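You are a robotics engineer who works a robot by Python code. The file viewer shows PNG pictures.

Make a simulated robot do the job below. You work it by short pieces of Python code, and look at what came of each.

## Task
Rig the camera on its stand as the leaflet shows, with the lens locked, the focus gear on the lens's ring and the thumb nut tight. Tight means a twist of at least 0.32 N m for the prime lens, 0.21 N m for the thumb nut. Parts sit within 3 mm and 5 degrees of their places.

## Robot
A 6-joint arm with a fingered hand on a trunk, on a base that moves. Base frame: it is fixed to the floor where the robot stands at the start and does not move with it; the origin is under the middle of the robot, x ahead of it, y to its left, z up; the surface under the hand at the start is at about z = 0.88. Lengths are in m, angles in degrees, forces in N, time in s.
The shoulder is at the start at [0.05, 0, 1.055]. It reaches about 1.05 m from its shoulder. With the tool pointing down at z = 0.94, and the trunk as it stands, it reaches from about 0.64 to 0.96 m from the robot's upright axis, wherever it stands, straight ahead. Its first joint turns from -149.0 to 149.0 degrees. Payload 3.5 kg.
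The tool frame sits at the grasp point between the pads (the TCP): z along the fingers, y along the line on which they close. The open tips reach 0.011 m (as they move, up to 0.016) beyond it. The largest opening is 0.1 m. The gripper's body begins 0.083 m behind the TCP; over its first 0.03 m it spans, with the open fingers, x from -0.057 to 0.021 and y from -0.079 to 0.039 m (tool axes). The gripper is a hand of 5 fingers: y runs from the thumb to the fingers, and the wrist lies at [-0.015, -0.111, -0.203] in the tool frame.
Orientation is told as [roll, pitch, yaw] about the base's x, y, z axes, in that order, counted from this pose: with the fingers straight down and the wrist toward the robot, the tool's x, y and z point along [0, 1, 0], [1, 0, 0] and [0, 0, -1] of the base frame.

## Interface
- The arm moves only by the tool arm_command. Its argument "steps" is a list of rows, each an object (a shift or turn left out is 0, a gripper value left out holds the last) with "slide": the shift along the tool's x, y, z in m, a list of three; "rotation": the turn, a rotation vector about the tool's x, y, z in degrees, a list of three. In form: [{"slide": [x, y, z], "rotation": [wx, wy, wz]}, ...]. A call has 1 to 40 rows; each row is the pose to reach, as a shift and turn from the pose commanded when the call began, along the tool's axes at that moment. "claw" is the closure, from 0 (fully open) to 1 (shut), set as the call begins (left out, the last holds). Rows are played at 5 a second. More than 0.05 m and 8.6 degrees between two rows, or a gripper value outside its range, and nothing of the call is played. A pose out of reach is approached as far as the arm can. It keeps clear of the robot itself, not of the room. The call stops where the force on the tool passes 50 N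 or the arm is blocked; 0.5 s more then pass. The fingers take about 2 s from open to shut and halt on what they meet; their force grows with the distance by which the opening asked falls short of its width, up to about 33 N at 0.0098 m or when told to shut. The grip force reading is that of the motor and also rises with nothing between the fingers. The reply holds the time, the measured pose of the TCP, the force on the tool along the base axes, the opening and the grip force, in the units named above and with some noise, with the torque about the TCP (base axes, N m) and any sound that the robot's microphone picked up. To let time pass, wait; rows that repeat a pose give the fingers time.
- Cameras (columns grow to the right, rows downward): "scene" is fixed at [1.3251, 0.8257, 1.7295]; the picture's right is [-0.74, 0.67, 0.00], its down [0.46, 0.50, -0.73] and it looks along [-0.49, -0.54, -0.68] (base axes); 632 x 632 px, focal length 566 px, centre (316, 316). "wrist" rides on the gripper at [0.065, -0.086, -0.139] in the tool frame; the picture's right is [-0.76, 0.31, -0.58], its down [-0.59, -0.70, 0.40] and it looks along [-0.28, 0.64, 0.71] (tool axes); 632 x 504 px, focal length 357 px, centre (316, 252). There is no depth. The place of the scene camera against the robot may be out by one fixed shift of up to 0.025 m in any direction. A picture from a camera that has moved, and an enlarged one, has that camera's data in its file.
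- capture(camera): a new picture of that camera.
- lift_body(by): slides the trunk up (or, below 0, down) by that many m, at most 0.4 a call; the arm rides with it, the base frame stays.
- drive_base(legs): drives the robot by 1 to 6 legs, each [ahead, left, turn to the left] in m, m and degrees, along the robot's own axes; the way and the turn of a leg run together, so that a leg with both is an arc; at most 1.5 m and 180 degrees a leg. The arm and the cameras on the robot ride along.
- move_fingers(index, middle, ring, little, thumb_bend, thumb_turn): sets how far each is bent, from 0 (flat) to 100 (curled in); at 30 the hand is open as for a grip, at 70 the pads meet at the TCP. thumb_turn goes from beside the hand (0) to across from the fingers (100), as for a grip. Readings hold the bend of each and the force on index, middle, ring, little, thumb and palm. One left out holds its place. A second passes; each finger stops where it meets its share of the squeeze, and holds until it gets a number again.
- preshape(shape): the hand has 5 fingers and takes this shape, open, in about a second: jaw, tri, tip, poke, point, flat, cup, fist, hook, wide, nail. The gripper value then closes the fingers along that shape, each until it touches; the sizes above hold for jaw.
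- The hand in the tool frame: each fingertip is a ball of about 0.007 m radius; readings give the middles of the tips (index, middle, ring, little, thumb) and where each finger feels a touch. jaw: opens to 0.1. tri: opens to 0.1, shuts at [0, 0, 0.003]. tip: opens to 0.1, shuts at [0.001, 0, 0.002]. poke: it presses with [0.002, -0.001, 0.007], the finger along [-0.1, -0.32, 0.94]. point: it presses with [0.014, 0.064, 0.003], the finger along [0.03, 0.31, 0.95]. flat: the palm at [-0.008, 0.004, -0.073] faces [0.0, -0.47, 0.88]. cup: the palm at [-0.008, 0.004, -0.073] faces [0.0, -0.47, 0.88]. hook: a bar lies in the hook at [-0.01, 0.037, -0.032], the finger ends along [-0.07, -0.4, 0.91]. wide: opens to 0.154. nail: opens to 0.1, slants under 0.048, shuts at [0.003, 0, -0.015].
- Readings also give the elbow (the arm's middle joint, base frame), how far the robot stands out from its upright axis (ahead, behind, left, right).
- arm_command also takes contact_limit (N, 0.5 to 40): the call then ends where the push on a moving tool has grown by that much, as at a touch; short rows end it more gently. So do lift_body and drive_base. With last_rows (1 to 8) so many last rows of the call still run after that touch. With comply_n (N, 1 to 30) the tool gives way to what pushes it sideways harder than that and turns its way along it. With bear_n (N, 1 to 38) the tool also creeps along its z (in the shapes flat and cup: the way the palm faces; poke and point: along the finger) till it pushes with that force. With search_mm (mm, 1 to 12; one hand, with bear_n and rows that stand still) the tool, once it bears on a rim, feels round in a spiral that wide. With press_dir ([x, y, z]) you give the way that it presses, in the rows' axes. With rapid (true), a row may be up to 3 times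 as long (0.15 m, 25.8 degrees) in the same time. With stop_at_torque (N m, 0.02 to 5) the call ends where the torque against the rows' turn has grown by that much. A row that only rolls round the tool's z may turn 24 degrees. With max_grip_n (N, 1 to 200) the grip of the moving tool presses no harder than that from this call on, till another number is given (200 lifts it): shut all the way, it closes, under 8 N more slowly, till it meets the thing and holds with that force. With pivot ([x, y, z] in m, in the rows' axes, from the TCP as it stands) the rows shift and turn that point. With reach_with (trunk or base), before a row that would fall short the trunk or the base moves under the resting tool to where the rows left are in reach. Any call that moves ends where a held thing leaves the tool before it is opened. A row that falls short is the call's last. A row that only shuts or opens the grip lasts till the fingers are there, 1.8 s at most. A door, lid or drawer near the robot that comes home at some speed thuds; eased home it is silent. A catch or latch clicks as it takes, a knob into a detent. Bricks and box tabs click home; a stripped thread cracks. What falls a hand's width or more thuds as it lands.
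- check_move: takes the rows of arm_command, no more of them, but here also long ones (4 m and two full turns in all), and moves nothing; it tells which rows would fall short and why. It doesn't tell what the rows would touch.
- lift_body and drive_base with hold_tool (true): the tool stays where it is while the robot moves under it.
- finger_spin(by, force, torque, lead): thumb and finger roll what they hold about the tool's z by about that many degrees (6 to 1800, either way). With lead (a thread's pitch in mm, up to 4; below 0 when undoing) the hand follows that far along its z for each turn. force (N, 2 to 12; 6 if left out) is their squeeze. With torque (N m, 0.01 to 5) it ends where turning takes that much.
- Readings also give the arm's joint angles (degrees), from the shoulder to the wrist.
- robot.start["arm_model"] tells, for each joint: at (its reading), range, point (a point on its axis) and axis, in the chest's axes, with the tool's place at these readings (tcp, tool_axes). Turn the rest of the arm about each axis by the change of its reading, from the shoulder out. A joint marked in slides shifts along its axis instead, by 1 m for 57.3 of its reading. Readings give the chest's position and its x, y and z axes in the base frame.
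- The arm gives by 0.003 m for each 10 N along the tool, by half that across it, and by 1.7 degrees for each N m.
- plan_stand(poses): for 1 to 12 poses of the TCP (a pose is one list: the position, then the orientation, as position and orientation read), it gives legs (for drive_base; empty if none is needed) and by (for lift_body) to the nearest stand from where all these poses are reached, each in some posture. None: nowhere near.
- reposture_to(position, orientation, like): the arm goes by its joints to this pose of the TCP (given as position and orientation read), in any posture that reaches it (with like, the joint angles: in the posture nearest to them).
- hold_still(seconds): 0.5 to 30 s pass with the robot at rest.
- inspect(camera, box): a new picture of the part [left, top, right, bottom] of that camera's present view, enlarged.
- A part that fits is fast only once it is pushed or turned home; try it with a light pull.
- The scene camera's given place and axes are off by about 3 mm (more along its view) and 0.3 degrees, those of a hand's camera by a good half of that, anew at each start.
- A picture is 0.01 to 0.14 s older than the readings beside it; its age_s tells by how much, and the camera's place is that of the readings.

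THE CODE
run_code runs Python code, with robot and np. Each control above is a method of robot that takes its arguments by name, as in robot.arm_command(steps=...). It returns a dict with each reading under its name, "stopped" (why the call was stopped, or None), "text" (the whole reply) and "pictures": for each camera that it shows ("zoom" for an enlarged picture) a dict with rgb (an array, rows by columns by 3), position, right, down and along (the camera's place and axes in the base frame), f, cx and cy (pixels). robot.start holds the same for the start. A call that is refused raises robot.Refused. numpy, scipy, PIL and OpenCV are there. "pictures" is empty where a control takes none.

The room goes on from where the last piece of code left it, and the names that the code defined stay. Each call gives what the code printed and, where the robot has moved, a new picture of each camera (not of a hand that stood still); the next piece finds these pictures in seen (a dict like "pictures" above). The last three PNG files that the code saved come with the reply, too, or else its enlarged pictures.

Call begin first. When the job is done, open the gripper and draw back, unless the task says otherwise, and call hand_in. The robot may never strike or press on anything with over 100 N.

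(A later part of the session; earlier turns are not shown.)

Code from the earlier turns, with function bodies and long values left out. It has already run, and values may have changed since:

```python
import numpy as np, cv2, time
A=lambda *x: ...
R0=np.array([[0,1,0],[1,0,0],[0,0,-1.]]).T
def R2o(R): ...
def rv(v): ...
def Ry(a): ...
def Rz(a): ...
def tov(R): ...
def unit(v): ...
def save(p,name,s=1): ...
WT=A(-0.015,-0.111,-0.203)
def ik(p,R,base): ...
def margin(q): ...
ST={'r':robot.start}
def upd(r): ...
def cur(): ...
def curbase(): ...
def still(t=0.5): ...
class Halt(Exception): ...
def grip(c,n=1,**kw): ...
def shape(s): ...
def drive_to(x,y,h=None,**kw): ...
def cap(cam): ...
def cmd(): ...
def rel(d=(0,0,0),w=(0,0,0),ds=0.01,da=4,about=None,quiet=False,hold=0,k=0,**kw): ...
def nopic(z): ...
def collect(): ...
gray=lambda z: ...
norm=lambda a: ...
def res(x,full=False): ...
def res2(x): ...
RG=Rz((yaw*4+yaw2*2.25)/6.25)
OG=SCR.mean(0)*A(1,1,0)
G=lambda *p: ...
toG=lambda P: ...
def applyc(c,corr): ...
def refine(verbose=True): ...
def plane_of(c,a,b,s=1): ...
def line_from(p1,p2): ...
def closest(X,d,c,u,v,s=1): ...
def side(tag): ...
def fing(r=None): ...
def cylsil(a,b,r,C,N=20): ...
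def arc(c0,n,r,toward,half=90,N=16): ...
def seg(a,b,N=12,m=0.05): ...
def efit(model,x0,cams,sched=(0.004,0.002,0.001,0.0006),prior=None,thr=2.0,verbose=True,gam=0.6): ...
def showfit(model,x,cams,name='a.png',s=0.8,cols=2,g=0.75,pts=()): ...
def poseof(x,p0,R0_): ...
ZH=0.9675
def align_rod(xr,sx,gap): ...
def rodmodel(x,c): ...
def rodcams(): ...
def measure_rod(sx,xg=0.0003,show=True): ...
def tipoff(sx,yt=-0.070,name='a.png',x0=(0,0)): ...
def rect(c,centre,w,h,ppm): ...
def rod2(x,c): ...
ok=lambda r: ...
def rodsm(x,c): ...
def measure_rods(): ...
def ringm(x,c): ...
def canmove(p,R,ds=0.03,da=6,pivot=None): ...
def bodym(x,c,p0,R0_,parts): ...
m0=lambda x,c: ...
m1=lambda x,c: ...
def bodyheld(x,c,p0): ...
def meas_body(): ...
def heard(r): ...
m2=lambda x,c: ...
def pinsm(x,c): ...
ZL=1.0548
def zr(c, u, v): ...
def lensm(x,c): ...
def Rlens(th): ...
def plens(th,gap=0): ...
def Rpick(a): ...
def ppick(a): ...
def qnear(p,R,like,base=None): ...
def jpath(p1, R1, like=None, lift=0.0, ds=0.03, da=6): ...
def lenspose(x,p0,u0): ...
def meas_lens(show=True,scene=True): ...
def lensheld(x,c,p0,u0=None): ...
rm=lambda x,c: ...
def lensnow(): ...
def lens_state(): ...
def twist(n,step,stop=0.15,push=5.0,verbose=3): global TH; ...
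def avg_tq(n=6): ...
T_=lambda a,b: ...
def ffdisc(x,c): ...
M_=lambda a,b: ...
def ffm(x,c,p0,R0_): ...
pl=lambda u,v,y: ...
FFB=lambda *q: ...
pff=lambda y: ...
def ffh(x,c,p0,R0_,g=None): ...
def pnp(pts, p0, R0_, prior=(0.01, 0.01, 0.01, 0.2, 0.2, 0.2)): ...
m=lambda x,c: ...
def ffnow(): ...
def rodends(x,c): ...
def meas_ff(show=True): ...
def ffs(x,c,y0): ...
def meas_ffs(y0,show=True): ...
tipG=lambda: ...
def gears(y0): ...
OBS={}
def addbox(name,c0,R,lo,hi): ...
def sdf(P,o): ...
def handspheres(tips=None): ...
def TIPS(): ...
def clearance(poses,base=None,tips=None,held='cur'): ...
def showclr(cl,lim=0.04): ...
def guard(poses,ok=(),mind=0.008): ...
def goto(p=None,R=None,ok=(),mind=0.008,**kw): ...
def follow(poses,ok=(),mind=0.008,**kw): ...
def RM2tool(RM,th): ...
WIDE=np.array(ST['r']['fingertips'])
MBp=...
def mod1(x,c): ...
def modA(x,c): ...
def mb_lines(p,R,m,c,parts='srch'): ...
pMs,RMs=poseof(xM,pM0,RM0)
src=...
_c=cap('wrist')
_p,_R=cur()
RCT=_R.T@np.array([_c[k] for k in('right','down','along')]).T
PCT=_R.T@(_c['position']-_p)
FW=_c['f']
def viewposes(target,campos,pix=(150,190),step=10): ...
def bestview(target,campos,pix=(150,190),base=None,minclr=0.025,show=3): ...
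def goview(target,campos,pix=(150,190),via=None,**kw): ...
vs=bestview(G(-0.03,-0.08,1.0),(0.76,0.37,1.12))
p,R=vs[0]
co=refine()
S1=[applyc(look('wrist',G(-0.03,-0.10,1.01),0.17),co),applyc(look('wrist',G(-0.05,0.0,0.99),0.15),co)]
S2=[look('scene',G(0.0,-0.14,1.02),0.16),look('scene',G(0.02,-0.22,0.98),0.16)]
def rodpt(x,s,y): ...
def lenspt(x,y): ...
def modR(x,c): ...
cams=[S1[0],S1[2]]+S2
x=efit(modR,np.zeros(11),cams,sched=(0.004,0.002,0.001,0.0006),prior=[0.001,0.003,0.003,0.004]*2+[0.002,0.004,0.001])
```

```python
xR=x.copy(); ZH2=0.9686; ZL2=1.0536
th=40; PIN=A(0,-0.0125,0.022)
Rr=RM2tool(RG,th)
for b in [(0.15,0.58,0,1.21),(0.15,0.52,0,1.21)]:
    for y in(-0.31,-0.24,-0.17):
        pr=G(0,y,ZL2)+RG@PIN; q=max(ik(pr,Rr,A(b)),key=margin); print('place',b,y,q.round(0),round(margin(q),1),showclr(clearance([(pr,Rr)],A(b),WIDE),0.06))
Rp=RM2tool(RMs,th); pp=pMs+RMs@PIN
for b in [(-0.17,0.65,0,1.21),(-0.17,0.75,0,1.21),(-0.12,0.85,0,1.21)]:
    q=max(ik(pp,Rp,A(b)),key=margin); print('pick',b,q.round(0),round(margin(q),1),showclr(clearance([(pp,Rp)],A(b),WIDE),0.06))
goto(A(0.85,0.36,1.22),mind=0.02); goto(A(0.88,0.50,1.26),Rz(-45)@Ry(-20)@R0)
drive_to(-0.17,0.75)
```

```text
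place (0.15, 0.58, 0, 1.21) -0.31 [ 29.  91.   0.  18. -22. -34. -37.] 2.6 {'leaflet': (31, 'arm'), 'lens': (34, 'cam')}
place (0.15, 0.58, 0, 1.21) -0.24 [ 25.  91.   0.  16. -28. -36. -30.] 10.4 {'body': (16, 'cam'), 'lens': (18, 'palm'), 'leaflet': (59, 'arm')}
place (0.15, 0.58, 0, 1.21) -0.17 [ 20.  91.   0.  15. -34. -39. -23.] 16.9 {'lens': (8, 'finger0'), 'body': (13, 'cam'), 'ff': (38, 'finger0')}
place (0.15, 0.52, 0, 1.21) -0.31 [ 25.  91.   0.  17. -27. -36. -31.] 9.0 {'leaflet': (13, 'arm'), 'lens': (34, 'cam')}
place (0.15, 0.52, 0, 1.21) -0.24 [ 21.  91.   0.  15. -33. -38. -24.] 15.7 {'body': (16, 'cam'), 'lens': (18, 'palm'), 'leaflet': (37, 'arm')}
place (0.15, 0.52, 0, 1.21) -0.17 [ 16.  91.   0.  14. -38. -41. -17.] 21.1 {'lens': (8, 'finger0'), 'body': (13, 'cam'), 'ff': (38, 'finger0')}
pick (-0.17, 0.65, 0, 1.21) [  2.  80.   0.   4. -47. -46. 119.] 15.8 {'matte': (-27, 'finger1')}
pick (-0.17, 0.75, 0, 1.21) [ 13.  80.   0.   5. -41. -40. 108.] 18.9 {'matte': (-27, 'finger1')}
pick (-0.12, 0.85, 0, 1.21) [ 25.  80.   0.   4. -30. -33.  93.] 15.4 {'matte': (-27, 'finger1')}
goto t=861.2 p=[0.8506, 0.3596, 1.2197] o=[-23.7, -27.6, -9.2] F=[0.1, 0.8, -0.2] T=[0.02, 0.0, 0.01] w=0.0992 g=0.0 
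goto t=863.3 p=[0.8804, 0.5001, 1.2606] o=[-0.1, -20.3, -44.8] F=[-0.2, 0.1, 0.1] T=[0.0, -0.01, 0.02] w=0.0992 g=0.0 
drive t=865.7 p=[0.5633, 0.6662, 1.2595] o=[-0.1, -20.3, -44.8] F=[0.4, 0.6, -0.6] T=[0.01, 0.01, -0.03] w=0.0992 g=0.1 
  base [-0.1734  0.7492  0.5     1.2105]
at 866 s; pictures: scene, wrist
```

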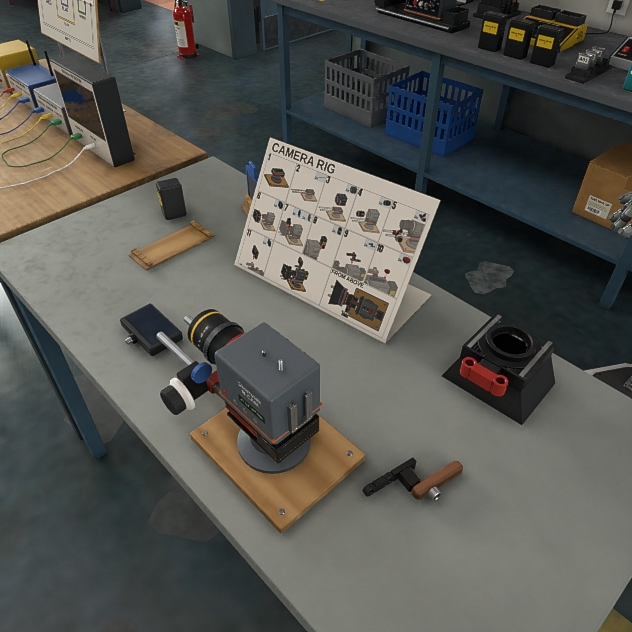

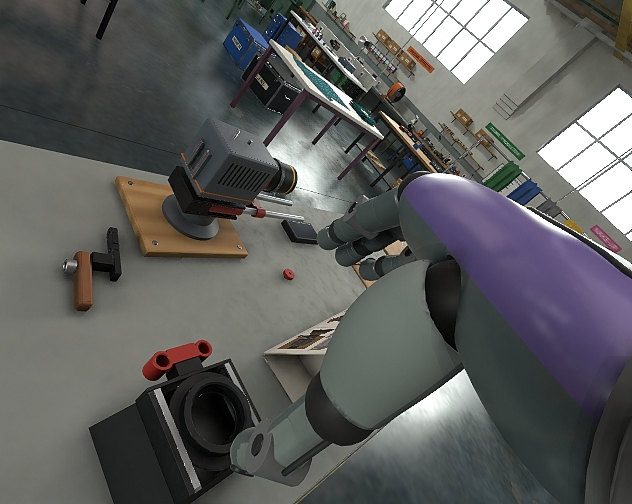

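```python
shape('wide')
goto(pp+A(0,0,0.16),Rp); goto(pp+A(0,0,0.07),Rp); still(0.5)
def mb_fit(p0,R0_,cams,parts='src',prior=(0.003,)*3+(0.02,)*3,sched=(0.004,0.002,0.001,0.0006),show='a.png'):
    def mod(x,c):
        p,R=poseof(x,p0,R0_); return mb_lines(p,R,MBp,c,parts)
    x=efit(mod,np.zeros(6),cams,sched=sched,prior=list(prior))
    print('  d',(x[:3]*1000).round(2),np.degrees(x[3:]).round(2))
    if show: showfit(mod,x,cams,show,s=1,g=0.6)
    return poseof(x,p0,R0_)
cw=look('wrist',pMs+RMs@A(0,0,-0.03),0.2)
pMw,RMw=mb_fit(pMs,RMs,[cw],prior=(0.003,0.003,0.001,0.003,0.003,0.01))
```

```text
goto t=870.2 p=[0.5686, 0.5281, 1.1243] o=[40.0, -0.2, -85.0] F=[-0.3, 0.1, 0.2] T=[0.0, -0.02, -0.01] w=0.1533 g=0.1 
goto t=872.3 p=[0.5704, 0.5289, 1.0351] o=[40.0, -0.2, -85.0] F=[-0.7, 0.7, -1.0] T=[-0.01, -0.06, 0.05] w=0.1533 g=0.1 
efit: 151/173 pts, inliers 142, median 0.04 mm
  d [-0.56 -1.26 -1.05] [-0.12  0.23 -0.06]
at 873 s; pictures: scene, wrist, a.png
```

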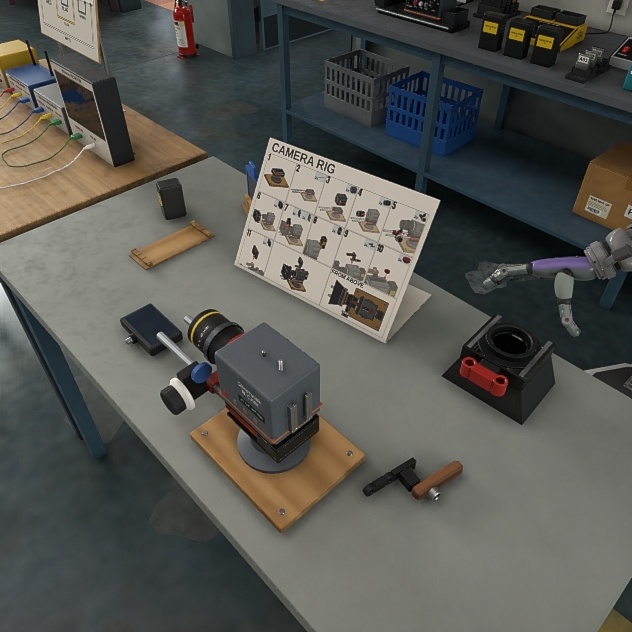

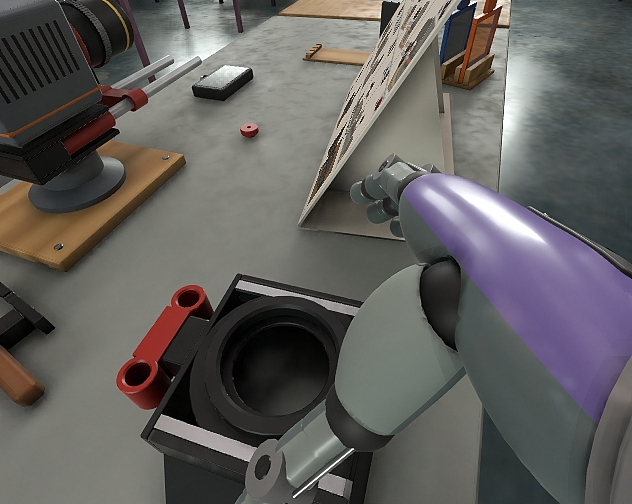

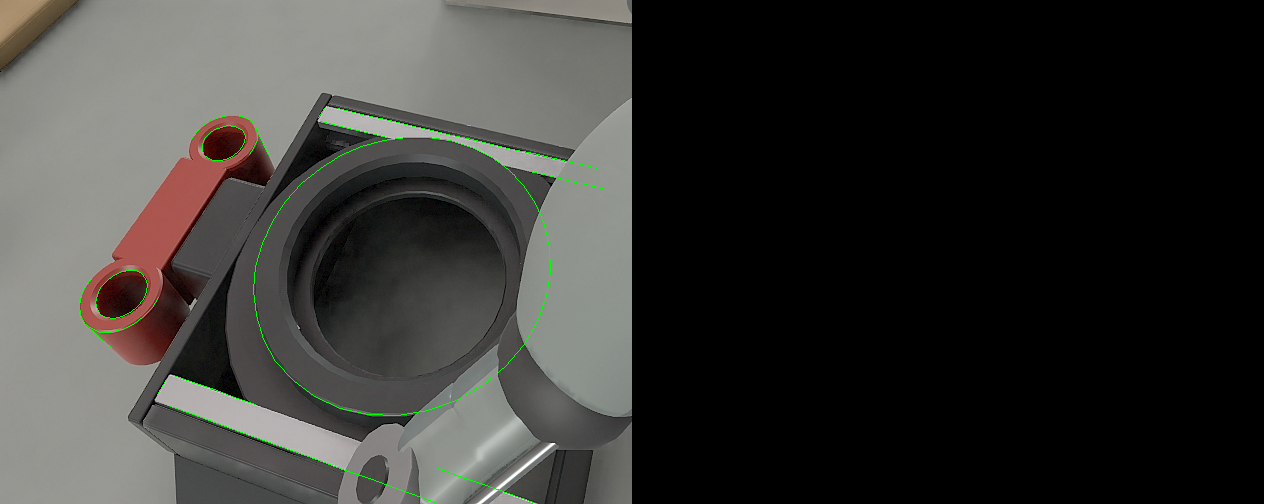

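```python
PIN=A(0,-0.0135,0.022)
Rp=RM2tool(RMw,th); pp=pMw+RMw@PIN
r=goto(pp,Rp,ok=('matte',),contact_limit=4,ds=0.01)
if not r['stopped']:
    grip(0.1,n=2,max_grip_n=5)
    r=grip(1,n=3,max_grip_n=5); print(r['fingertips'])
    r=grip(1,n=2,max_grip_n=12); print(r['fingertips'])
    print(r['text'])
z=look('scene',pMw,0.22,'a.png',1.3)
```

```text
goto t=876.4 p=[0.5691, 0.5276, 0.964] o=[39.8, 0.2, -84.5] F=[-1.1, 0.6, 3.0] T=[0.16, 0.03, -0.01] w=0.1535 g=0.0 touch: [-, -, -, -, [-0.0023, -0.0612, -0.0202]]
grip t=877.8 p=[0.5688, 0.5277, 0.9644] o=[39.8, 0.2, -84.5] F=[-0.57, 1.58, 2.81] T=[0.14, 0.03, 0.01] w=0.1452 g=4.5 touch: [-, -, [-0.0244, 0.0633, -0.0231], -, [-0.0039, -0.0593, -0.0181]]
  ff [0.0, 0.1, 1.1, 0.1, 4.7, 0.0]
grip t=878.6 p=[0.5688, 0.5277, 0.9644] o=[39.8, 0.2, -84.5] F=[-1.08, 1.42, 3.3] T=[0.2, 0.04, 0.04] w=0.1452 g=5.5 touch: [-, -, [-0.025, 0.0623, -0.0226], -, [-0.0029, -0.0595, -0.0189]]
  ff [0.0, 0.0, 1.2, 0.0, 4.5, 0.0]
[[0.0064, 0.074, -0.0137], [-0.0108, 0.0782, -0.0099], [-0.0281, 0.0743, -0.0113], [-0.0441, 0.0674, -0.0328], [0.0023, -0.083, -0.0124]]
grip t=879.1 p=[0.5688, 0.5277, 0.9644] o=[39.8, 0.2, -84.5] F=[-1.05, 1.62, 3.07] T=[0.18, 0.06, 0.01] w=0.1452 g=4.9 touch: [-, -, [-0.0256, 0.0636, -0.0228], -, [-0.0028, -0.0593, -0.0185]]
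  ff [0.0, 0.0, 1.1, 0.1, 4.5, 0.0]
[[0.0064, 0.074, -0.0137], [-0.0108, 0.0782, -0.0099], [-0.0281, 0.0743, -0.0113], [-0.0441, 0.0674, -0.0328], [0.0023, -0.083, -0.0124]]
t: 879.1
position: [0.5688, 0.5277, 0.9644]
orientation: [39.8, 0.2, -84.5]
contact_force: [-1.0, 1.4, 3.5]
mean force: [-1.05, 1.62, 3.07]
torque: [0.18, 0.06, 0.01]
gripper_width: 0.1452
finger_force: 4.9
shape: wide
bend: [18.0, 17.0, 18.0, 10.0, 0.0, 100.0]
finger forces: [0.0, 0.0, 1.1, 0.1, 4.5, 0.0]
fingertips: [[0.0064, 0.074, -0.0137], [-0.0108, 0.0782, -0.0099], [-0.0281, 0.0743, -0.0113], [-0.0441, 0.0674, -0.0328], [0.0023, -0.083, -0.0124]]
touch: [-, -, [-0.0256, 0.0636, -0.0228], -, [-0.0028, -0.0593, -0.0185]]
joint angles: [13.3, 79.8, 0.0, 4.7, -39.9, -39.5, 107.7]
elbow: [0.3201, 0.6454, 1.1287]
joints allow a turn about the tool's z of: [110.0, -40.0]
trunk travel left (down, up): [-0.706, 0.004]
robot x, y, heading: [-0.1732, 0.749, 0.5]
stands out: [0.753, 0.331, 0.31, 0.312]
chest position: [-0.1717, 0.7485, 1.21]
chest axes: [[1.0, 0.0059, -0.0004], [-0.0059, 1.0, -0.0005], [0.0004, 0.0005, 1.0]]
at 879 s; pictures: scene, wrist, a.png
```

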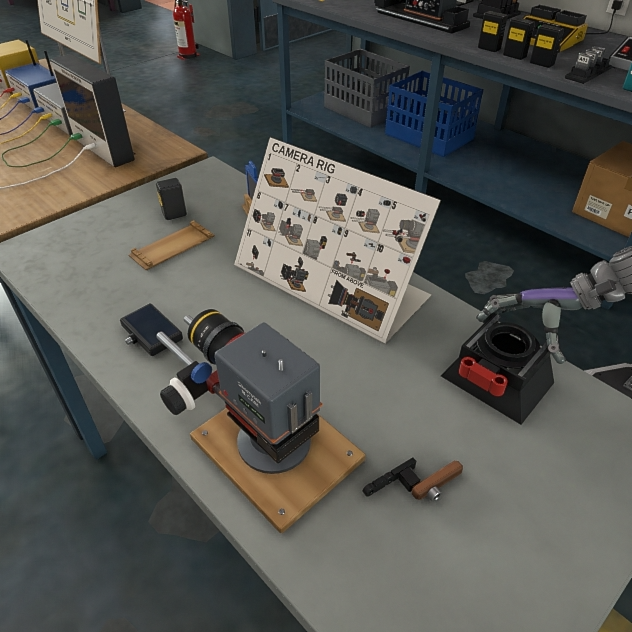

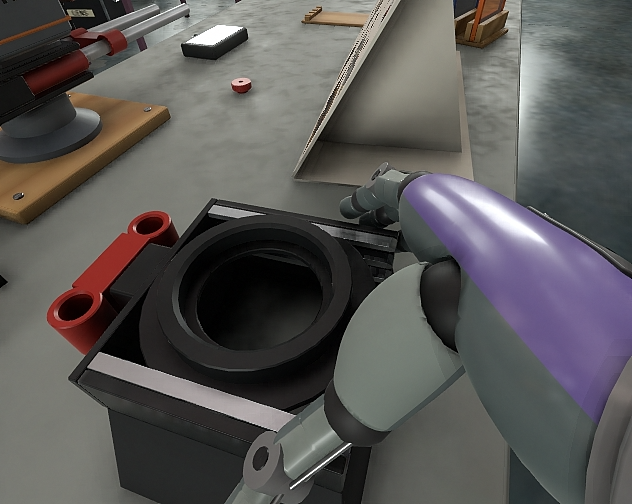

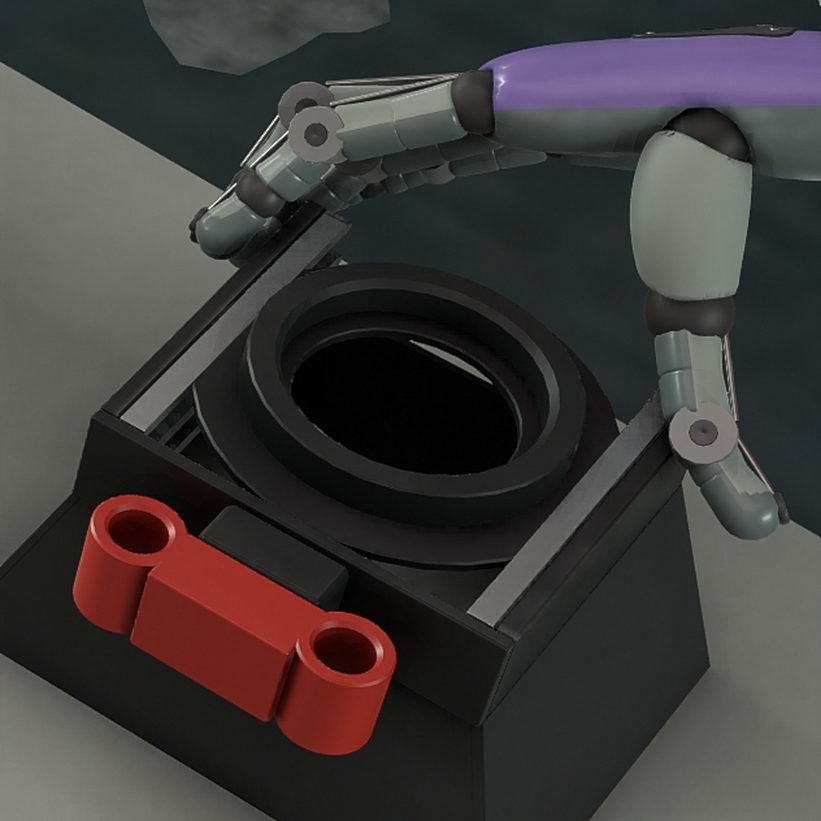

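```python
grip(0,n=2,max_grip_n=30)
rel((0,0.001,0.012),ds=0.004); rel((0,0,0.05))
th=30; PIN=A(-0.001,-0.0125,0.003)
Rp=RM2tool(RMw,th); pp=pMw+RMw@PIN
goto(pp+A(0,0,0.06),Rp,ok=('matte',))
r=grip(0.19,n=2); print(r['fingertips'],r['bend'])
r=upd(robot.move_fingers(index=14,middle=13,ring=11,little=0)); print(r['fingertips'],r['bend'],r['shape'])
cw=look('wrist',pMs+RMs@A(0,0,-0.03),0.2)
pMw,RMw=mb_fit(pMw,RMw,[cw],prior=(0.003,0.003,0.001,0.003,0.003,0.02))
```

```text
grip t=880.1 p=[0.5695, 0.5273, 0.9635] o=[39.8, 0.0, -84.8] F=[-0.27, 0.91, 2.13] T=[0.07, 0.05, -0.03] w=0.1536 g=0.2 touch: [-, -, -, -, [-0.0044, -0.0592, -0.0219]]
  ff [0.0, 0.0, 0.1, 0.0, 1.5, 0.1]
rel t=881.4 p=[0.5688, 0.5286, 0.9755] o=[39.8, -0.1, -84.8] F=[0.4, 0.0, 0.6] T=[-0.01, 0.01, -0.02] w=0.1537 g=0.0 
rel t=882.9 p=[0.5695, 0.5286, 1.0254] o=[39.8, -0.1, -84.8] F=[-0.2, -0.2, 0.3] T=[-0.01, 0.0, 0.0] w=0.1536 g=0.0 
goto t=884.0 p=[0.5876, 0.5301, 1.0241] o=[29.5, -0.1, -84.6] F=[0.5, 0.9, -0.5] T=[-0.03, 0.02, 0.02] w=0.1536 g=0.0 
grip t=885.9 p=[0.5877, 0.53, 1.0241] o=[29.5, -0.1, -84.7] F=[-0.06, -0.02, -0.02] T=[-0.05, -0.02, 0.02] w=0.124 g=0.1 
  ff [0.0, 0.0, 0.1, 0.1, 0.1, 0.0]
[[0.0057, 0.0678, -0.0065], [-0.0114, 0.0689, -0.0033], [-0.0272, 0.0703, -0.0068], [-0.0423, 0.0653, -0.0289], [0.0001, -0.0706, -0.0033]] [23.0, 23.0, 22.0, 15.0, 0.0, 100.0]
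[[0.0088, 0.0777, -0.0118], [-0.0112, 0.0838, -0.007], [-0.0314, 0.0818, -0.0155], [-0.0529, 0.0718, -0.0376], [-0.0004, -0.0713, -0.0043]] [14.0, 14.0, 12.0, 0.0, 8.0, 100.0] fingers
efit: 144/173 pts, inliers 134, median 0.04 mm
  d [ 0.76 -1.44  0.48] [ 0.16 -0.06  0.46]
at 887 s; pictures: scene, wrist, a.png
```

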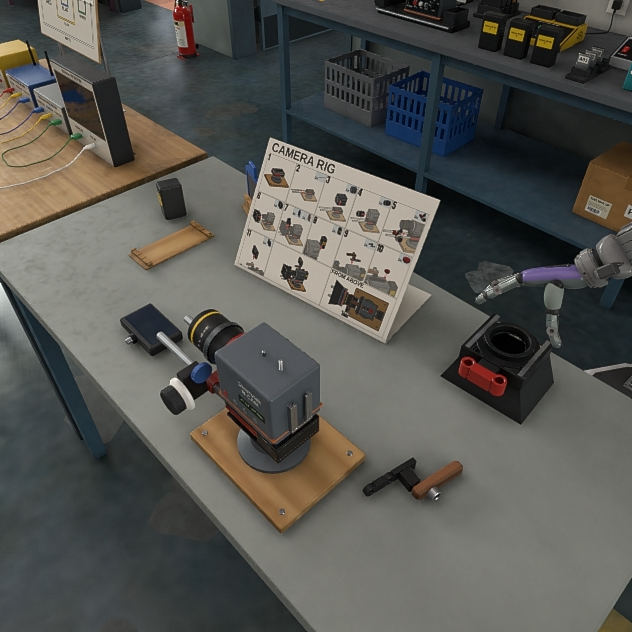

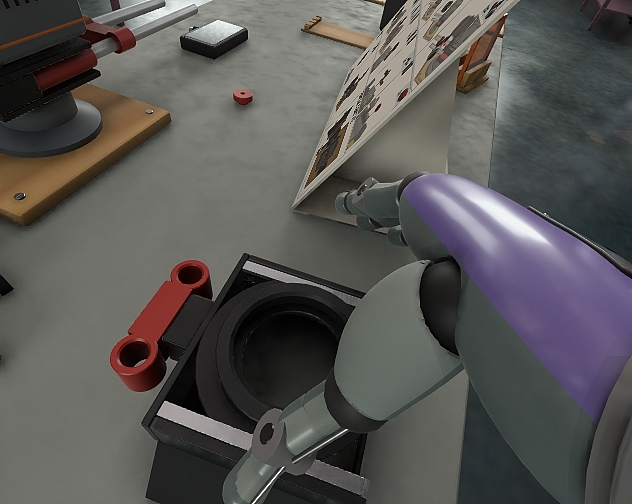

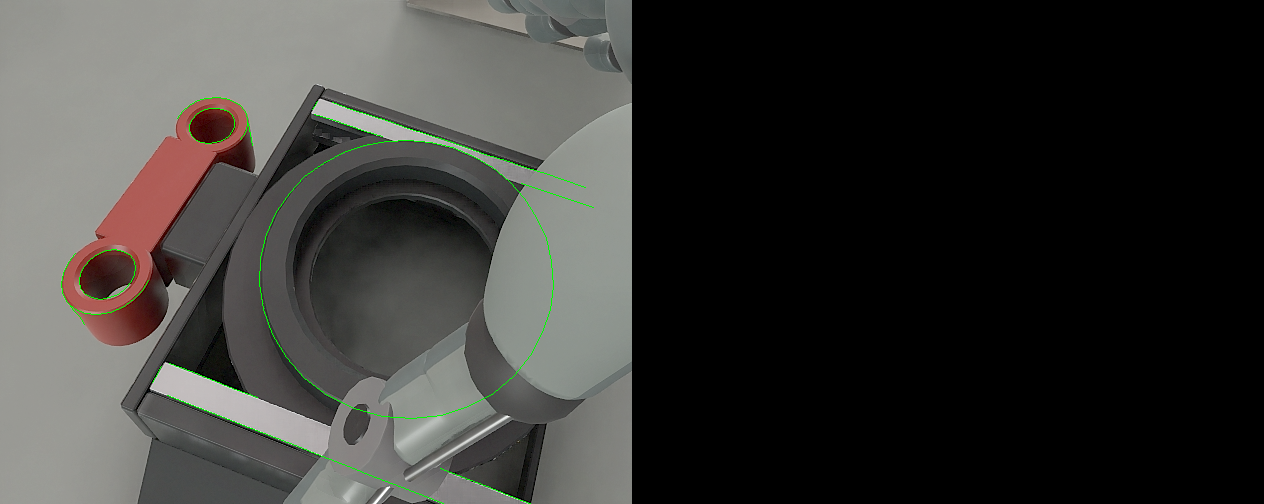

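```python
PIN=A(0.0,-0.0125,0.003)
Rp=RM2tool(RMw,th); pp=pMw+RMw@PIN
goto(pp+A(0,0,0.035),Rp,ok=('matte',))
r=goto(pp,Rp,ok=('matte',),contact_limit=3,ds=0.006)
def fshow(r): print('  tips',r['fingertips'],'bend',r['bend'],'ff',r['finger forces'],r['shape'])
if not r['stopped']:
    r=grip(0.19,n=2,max_grip_n=5); fshow(r)
    r=grip(1,n=5,max_grip_n=6); fshow(r)
    r=grip(1,n=5,max_grip_n=14); fshow(r)
z=look('scene',pMw,0.22,'a.png',1.3)
```

```text
goto t=887.7 p=[0.59, 0.5284, 0.9981] o=[29.5, -0.1, -84.6] F=[0.0, 0.6, -0.5] T=[-0.02, 0.0, -0.03] w=0.1337 g=0.1 
goto t=889.9 p=[0.5885, 0.5279, 0.9717] o=[29.8, 0.4, -84.4] F=[-0.6, 0.9, 0.1] T=[0.07, 0.02, 0.02] w=0.1351 g=0.4 touch: [-, -, -, -, [-0.0015, -0.0603, -0.0078]] | stopped in row 8: the force on the tool changed by as much as was asked; the commanded pose now lies on the row's line, as far along as the tool got
at 890 s; pictures: scene, wrist, a.png
```

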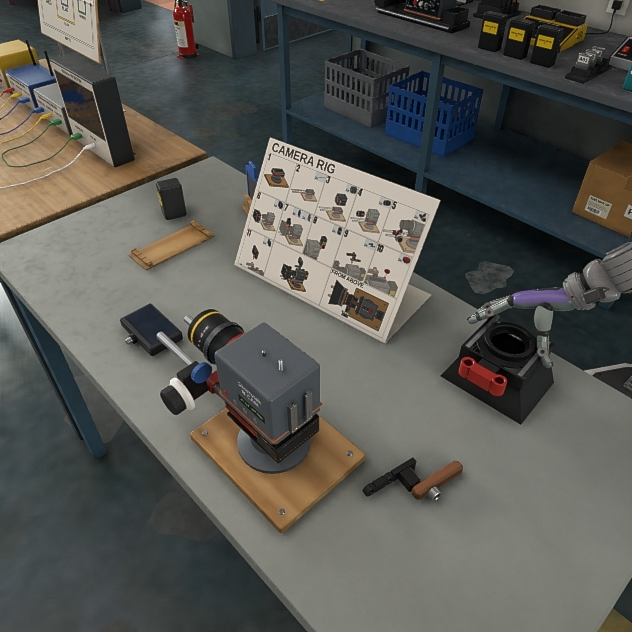

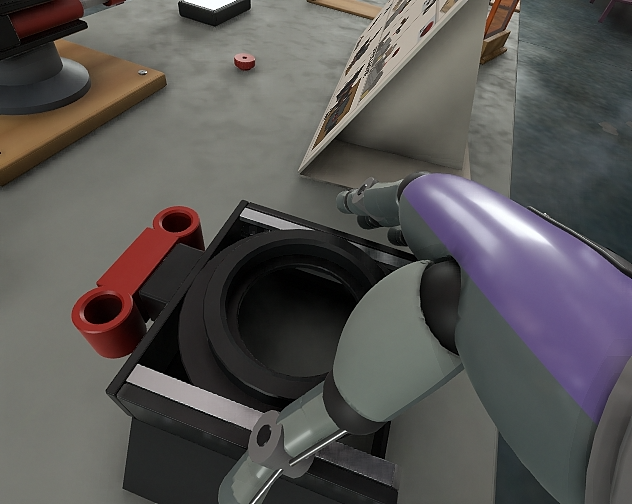

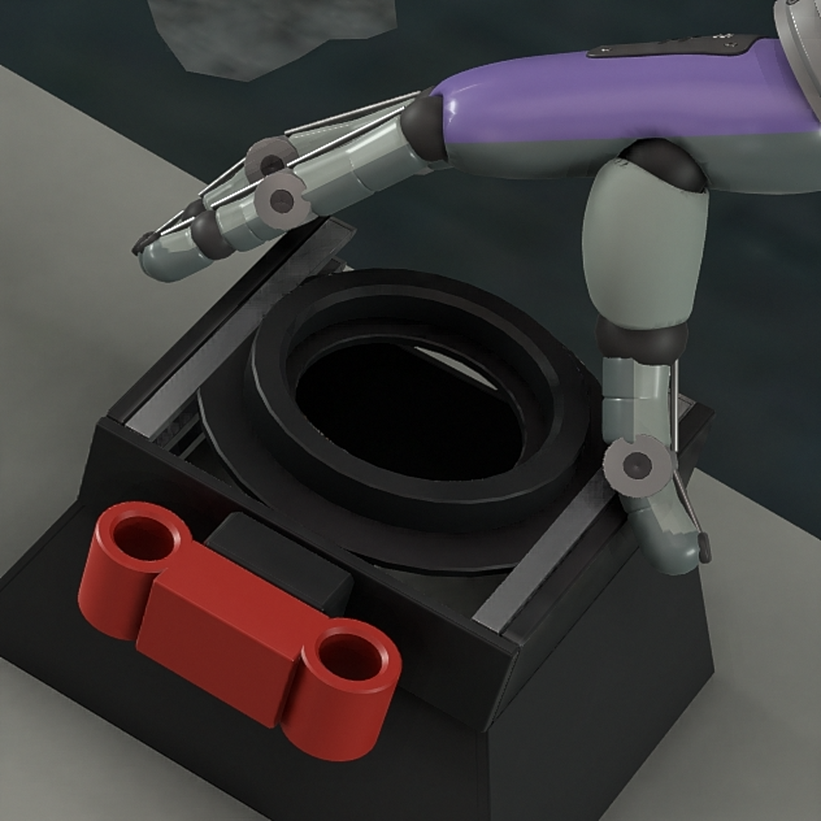

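```python
fshow(ST['r'])
PIN=A(-0.003,-0.0125,0.003); pp=pMw+RMw@PIN
p,R=cmd(); goto(A(pp[0],pp[1],p[2]),Rp,ok=('matte',),fix=False)
r=goto(pp,Rp,ok=('matte',),contact_limit=3,ds=0.003,fix=False); fshow(r)
```

```text
tips [[0.0088, 0.0777, -0.0118], [-0.011, 0.0856, -0.0062], [-0.0314, 0.0818, -0.0155], [-0.0529, 0.0718, -0.0376], [0.0005, -0.0732, -0.0045]] bend [13.0, 13.0, 12.0, 0.0, 8.0, 100.0] ff [0.0, 0.0, 0.0, 0.0, 1.5, 0.0] fingers
goto t=890.3 p=[0.5899, 0.5299, 0.9728] o=[29.7, -0.3, -84.3] F=[-0.3, 0.4, 1.0] T=[0.06, 0.0, 0.0] w=0.1347 g=0.9 touch: [-, -, -, -, [-0.0021, -0.058, -0.0076]]
goto t=891.7 p=[0.5883, 0.5289, 0.9707] o=[29.6, -0.5, -84.3] F=[-0.6, -1.5, 4.0] T=[-0.14, 0.13, 0.0] w=0.1354 g=3.0 touch: [-, -, [-0.0316, 0.0637, -0.0261], -, [-0.0026, -0.058, -0.0095]] | stopped in row 4: the force on the tool changed by as much as was asked; the commanded pose now lies on the row's line, as far along as the tool got
  tips [[0.0088, 0.0777, -0.0118], [-0.011, 0.0856, -0.0062], [-0.0293, 0.0799, -0.013], [-0.0529, 0.0718, -0.0376], [0.0016, -0.0732, -0.0048]] bend [13.0, 13.0, 13.0, 0.0, 8.0, 100.0] ff [0.1, 0.0, 4.4, 0.1, 1.9, 0.1] fingers
at 892 s; pictures: scene, wrist
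```

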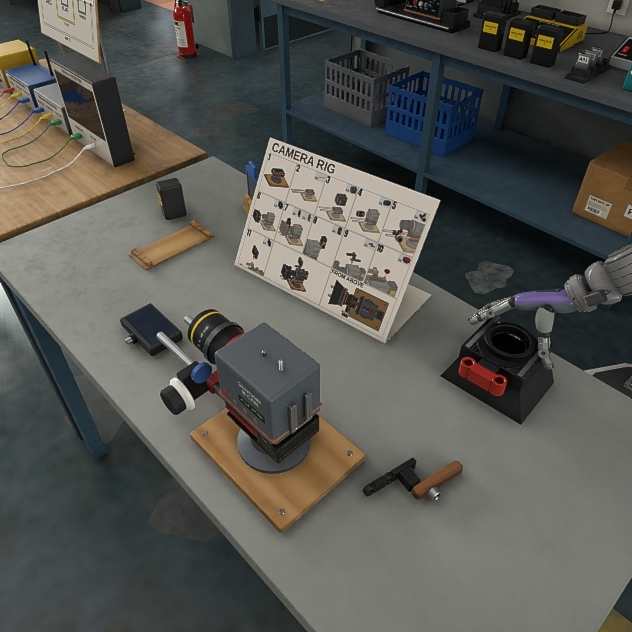

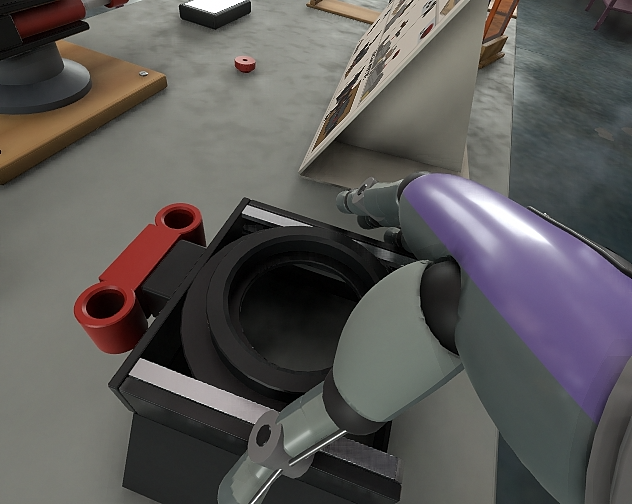

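```python
rel((0,0,0.012),ds=0.004); rel((0,0,0.05)); shape('wide')
for th,zz in [(12,0.015),(15,0.02),(8,0.02)]:
    PIN=A(0,-0.012,zz); Rr=RM2tool(RG,th)
    for b in [(0.16,0.62,0,1.21)]:
        for y in(-0.31,-0.27,-0.25):
            pr=G(0,y,ZL2)+RG@PIN; q=max(ik(pr,Rr,A(b)),key=margin); print(th,zz,y,q.round(0),round(margin(q),1),showclr(clearance([(pr,Rr)],A(b),WIDE),0.06))
    Rp=RM2tool(RMw,th); pp=pMw+RMw@PIN; q=max(ik(pp,Rp,curbase()),key=margin); print(' pick',q.round(0),round(margin(q),1))
```

```text
rel t=892.9 p=[0.5895, 0.531, 0.9783] o=[29.7, -0.5, -84.3] F=[0.4, 0.7, -0.4] T=[0.03, -0.01, 0.02] w=0.1337 g=0.1 stopped in row 3: the held thing left the tool; the commanded pose is now the measured one
rel t=894.3 p=[0.5897, 0.5305, 1.0278] o=[29.7, -0.5, -84.3] F=[0.4, 0.5, 0.0] T=[0.01, -0.04, 0.03] w=0.1337 g=0.1 
12 0.015 -0.31 [ 29.  84.   0.  18. -80. -22.  -0.] 5.0 {'lens': (-4, 'wrist'), 'body': (13, 'wrist'), 'ff': (20, 'cam'), 'leaflet': (46, 'arm'), 'rods': (50, 'cam')}
12 0.015 -0.27 [ 27.  84.   0.  17. -81. -24.   1.] 9.5 {'lens': (-11, 'palm'), 'body': (-5, 'wrist'), 'ff': (19, 'cam'), 'stand': (44, 'cam'), 'rods': (50, 'cam')}
12 0.015 -0.25 [ 25.  84.   0.  16. -81. -26.   2.] 11.6 {'lens': (-25, 'palm'), 'body': (-12, 'wrist'), 'ff': (19, 'cam'), 'stand': (30, 'cam'), 'rods': (50, 'cam'), 'pins': (55, 'wrist')}
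 pick [ 11.  86.   0.  10. -35. -68.  86.] 37.7
15 0.02 -0.31 [ 29.  85.   0.  18. -70. -22.  -7.] 5.0 {'lens': (4, 'wrist'), 'body': (20, 'wrist'), 'ff': (21, 'cam'), 'leaflet': (48, 'arm')}
15 0.02 -0.27 [ 27.  85.   0.  17. -72. -24.  -5.] 9.5 {'lens': (-9, 'palm'), 'body': (2, 'wrist'), 'ff': (20, 'cam'), 'stand': (48, 'cam')}
15 0.02 -0.25 [ 25.  85.   0.  16. -73. -26.  -4.] 11.6 {'lens': (-14, 'palm'), 'body': (-6, 'wrist'), 'ff': (20, 'cam'), 'stand': (35, 'cam'), 'pins': (57, 'wrist')}
 pick [ 11.  85.   0.   9. -35. -65.  88.] 35.1
8 0.02 -0.31 [ 29.  83.   0.  18. -90. -22.   7.] 5.2 {'lens': (-8, 'wrist'), 'body': (10, 'wrist'), 'ff': (21, 'cam'), 'rods': (46, 'cam'), 'leaflet': (46, 'arm')}
8 0.02 -0.27 [ 26.  83.   0.  17. -90. -25.   8.] 9.6 {'lens': (-13, 'wrist'), 'body': (-8, 'wrist'), 'ff': (19, 'cam'), 'stand': (44, 'cam'), 'rods': (46, 'cam')}
8 0.02 -0.25 [ 25.  83.   0.  16. -90. -26.   8.] 11.7 {'lens': (-27, 'palm'), 'body': (-14, 'wrist'), 'ff': (19, 'cam'), 'stand': (30, 'cam'), 'rods': (46, 'cam'), 'pins': (54, 'wrist')}
 pick [ 11.  86.   0.  10. -35. -71.  84.] 35.8
at 895 s; pictures: scene, wrist
```

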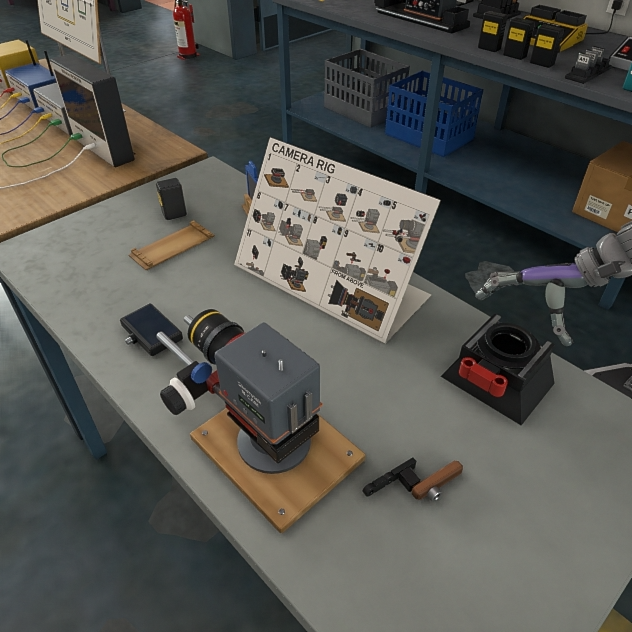

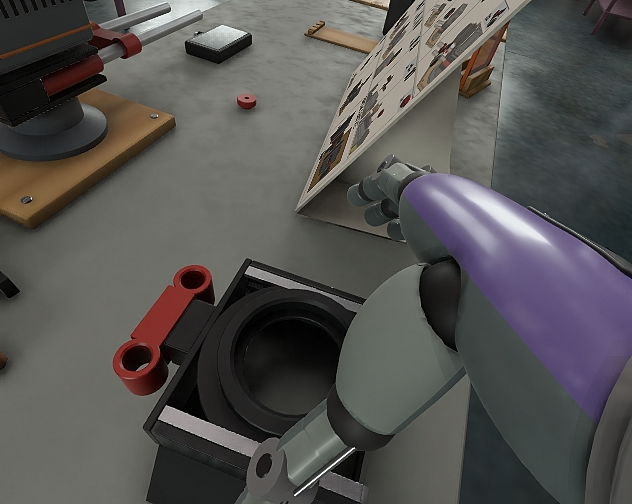

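```python
src='''
_sdf0=sdf if '_sdf0' not in globals() else _sdf0
def sdf(P,o):
    if len(o)==4: return _sdf0(P,o)
    c,R,r,y0,y1=o; q=(P-c)@R; d=np.stack([np.hypot(q[:,0],q[:,2])-r,np.maximum(y0-q[:,1],q[:,1]-y1)],-1)
    return np.linalg.norm(np.maximum(d,0),axis=-1)+np.minimum(d.max(-1),0)
OBS['lens']=(G(0,0,ZL2),RG,0.0345,-0.169,-0.08); OBS['gear']=(G(0,0,ZL2),RG,0.039,-0.121,-0.110); OBS['mount']=(G(0,0,ZL2),RG,0.043,-0.083,-0.07)
addbox('body',OG,RG,(-0.051,-0.07,1.0),(0.051,0.069,1.108))
addbox('ff',OG,RG,(0.035,-0.155,0.95),(0.111,-0.102,1.035)); addbox('ffc',OG,RG,(-0.043,-0.142,0.955),(0.043,-0.115,0.982))
def handspheres(tips=None):
    S=[]
    tips=np.array(TIPS() if tips is None else tips)
    kn=np.array([[0.010,0.022,-0.078],[-0.009,0.024,-0.080],[-0.028,0.022,-0.080],[-0.046,0.016,-0.084],[0.005,-0.033,-0.085]])
    for i,(t,k) in enumerate(zip(tips,kn)):
        out=A(0,0.012 if i<4 else -0.007,0)
        for s in np.linspace(0,1,7): S.append([*(k+(t-k)*s+out*np.sin(np.pi*s)),0.008+(0.003 if i<4 else 0.010)*(1-s)])
    for x in(-0.043,-0.018,0.007):
        for s in np.linspace(0,1,5): S.append([x,0.012-0.07*s,-0.085-0.038*s,0.017])
    for s in np.linspace(0,1,4): S.append([*(A(-0.015,-0.067,-0.140)*(1-s)+WT*s),0.038+0.017*s])
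    S.append([0.068,-0.092,-0.146,0.028]); S.append([0.04,-0.09,-0.16,0.025])
    return np.array(S)
'''
open('lib11.py','w').write(src); exec(src)
for th,zz in [(15,0.022),(18,0.022),(20,0.025),(22,0.02)]:
    PIN=A(0,-0.012,zz); Rr=RM2tool(RG,th)
    for b in [(0.16,0.62,0,1.21)]:
        for y in(-0.30,-0.255,-0.24):
            pr=G(0,y,ZL2)+RG@PIN; q=max(ik(pr,Rr,A(b)),key=margin); print(th,zz,y,q.round(0),round(margin(q),1),showclr(clearance([(pr,Rr)],A(b),WIDE),0.04))
```

```text
15 0.022 -0.3 [ 29.  85.   0.  17. -71. -23.  -7.] 6.2 {'body': (23, 'arm'), 'lens': (24, 'palm'), 'gear': (34, 'cam')}
15 0.022 -0.255 [ 26.  85.   0.  16. -73. -25.  -4.] 11.1 {'lens': (-10, 'palm'), 'body': (7, 'arm'), 'gear': (24, 'palm'), 'mount': (27, 'cam'), 'stand': (39, 'cam')}
15 0.022 -0.24 [ 25.  85.   0.  16. -73. -26.  -4.] 12.7 {'lens': (-12, 'palm'), 'body': (6, 'wrist'), 'gear': (12, 'palm'), 'mount': (22, 'cam'), 'stand': (32, 'cam')}
18 0.022 -0.3 [ 29.  86.   0.  18. -63. -23. -13.] 5.9 {'lens': (28, 'palm'), 'body': (30, 'arm'), 'gear': (33, 'cam')}
18 0.022 -0.255 [ 26.  86.   0.  16. -66. -26.  -9.] 10.9 {'lens': (-5, 'palm'), 'body': (13, 'arm'), 'gear': (25, 'cam'), 'mount': (27, 'cam')}
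18 0.022 -0.24 [ 25.  86.   0.  16. -66. -27.  -8.] 12.5 {'lens': (-8, 'palm'), 'body': (11, 'wrist'), 'gear': (16, 'palm'), 'mount': (22, 'cam'), 'stand': (37, 'cam')}
20 0.025 -0.3 [ 29.  87.   0.  18. -57. -24. -17.] 5.7 {'lens': (30, 'cam'), 'gear': (34, 'cam'), 'body': (37, 'arm')}
20 0.025 -0.255 [ 26.  86.   0.  16. -60. -26. -13.] 10.8 {'lens': (1, 'palm'), 'body': (20, 'arm'), 'gear': (26, 'cam'), 'mount': (27, 'cam')}
20 0.025 -0.24 [ 25.  86.   0.  16. -61. -27. -12.] 12.4 {'lens': (-2, 'palm'), 'body': (18, 'wrist'), 'gear': (20, 'palm'), 'mount': (22, 'cam')}
22 0.02 -0.3 [ 29.  87.   0.  18. -53. -24. -20.] 5.4 {'lens': (30, 'cam'), 'gear': (34, 'cam'), 'body': (39, 'arm')}
22 0.02 -0.255 [ 26.  87.   0.  16. -57. -26. -16.] 10.5 {'lens': (0, 'palm'), 'body': (21, 'arm'), 'gear': (26, 'cam'), 'mount': (27, 'cam')}
22 0.02 -0.24 [ 25.  86.   0.  16. -58. -27. -14.] 12.1 {'lens': (-4, 'palm'), 'body': (18, 'cam'), 'gear': (20, 'palm'), 'mount': (22, 'cam')}
at 895 s; pictures: none, as the robot has not moved
```

```python
th=20; PIN=A(-0.0005,-0.011,0.021)
Rp=RM2tool(RMw,th); pp=pMw+RMw@PIN
goto(pp+A(0,0,0.045),Rp,ok=('matte',)); r=grip(0.06,n=2); fshow(r)
cw=look('wrist',pMs+RMs@A(0,0,-0.03),0.2)
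pMw,RMw=mb_fit(pMw,RMw,[cw],prior=(0.003,0.003,0.001,0.003,0.003,0.02),show='b.png')
Rp=RM2tool(RMw,th); pp=pMw+RMw@PIN
r=goto(pp,Rp,ok=('matte',),contact_limit=3,ds=0.006)
if not r['stopped']:
    r=grip(1,n=6,max_grip_n=6); fshow(r)
    r=grip(1,n=6,max_grip_n=14); fshow(r)
z=look('scene',pMw,0.22,'a.png',1.3)
```

```text
goto t=896.1 p=[0.5719, 0.5266, 1.0092] o=[19.7, 0.0, -84.3] F=[-0.6, -0.2, 0.9] T=[-0.03, 0.01, 0.02] w=0.1529 g=0.1 
grip t=897.2 p=[0.5721, 0.5266, 1.0094] o=[19.7, 0.0, -84.3] F=[0.19, 0.01, -0.18] T=[0.01, 0.03, -0.02] w=0.1438 g=0.1 
  ff [0.1, 0.0, 0.0, 0.0, 0.1, 0.0]
  tips [[0.0053, 0.0776, -0.0156], [-0.011, 0.0807, -0.0119], [-0.0273, 0.0801, -0.0162], [-0.0459, 0.073, -0.0379], [0.0002, -0.0804, -0.0109]] bend [15.0, 16.0, 14.0, 1.0, 0.0, 100.0] ff [0.1, 0.0, 0.0, 0.0, 0.1, 0.0] wide
efit: 164/173 pts, inliers 152, median 0.04 mm
  d [-0.24  0.62 -0.44] [-0.17  0.04 -0.33]
goto t=899.7 p=[0.5723, 0.5277, 0.9654] o=[19.5, 0.1, -84.7] F=[-0.4, -0.3, -0.8] T=[0.0, -0.01, -0.02] w=0.1446 g=0.1 
grip t=901.6 p=[0.5709, 0.5255, 0.9661] o=[19.7, 0.3, -84.7] F=[-0.18, -0.9, 1.54] T=[0.13, -0.03, -0.01] w=0.1268 g=4.7 touch: [[0.0065, 0.0576, -0.0099], [-0.0102, 0.0585, -0.0162], -, -, [-0.0022, -0.0641, -0.0124]]
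  ff [3.5, 2.6, 0.0, 0.1, 4.2, 0.0]
  tips [[0.0061, 0.0644, -0.0061], [-0.0116, 0.0654, -0.0015], [-0.0274, 0.074, -0.0104], [-0.0431, 0.0565, -0.0225], [-0.0002, -0.078, -0.0093]] bend [25.0, 26.0, 19.0, 27.0, 0.0, 100.0] ff [3.5, 2.6, 0.0, 0.1, 4.2, 0.0] wide
grip t=902.9 p=[0.5709, 0.5255, 0.9663] o=[19.7, 0.3, -84.8] F=[-0.13, -2.21, 4.19] T=[0.15, 0.05, -0.01] w=0.128 g=4.9 touch: [[0.0062, 0.0583, -0.01], [-0.0109, 0.0584, -0.0158], -, -, [-0.0021, -0.0637, -0.0117]]
  ff [3.3, 2.3, 0.0, 0.0, 4.1, 0.0]
  tips [[0.0055, 0.0632, -0.0047], [-0.0116, 0.0654, -0.0015], [-0.0274, 0.074, -0.0104], [-0.0431, 0.0565, -0.0225], [-0.0007, -0.0778, -0.0101]] bend [25.0, 26.0, 19.0, 27.0, 0.0, 100.0] ff [3.3, 2.3, 0.0, 0.0, 4.1, 0.0] wide
at 903 s; pictures: scene, wrist, b.png, a.png
```

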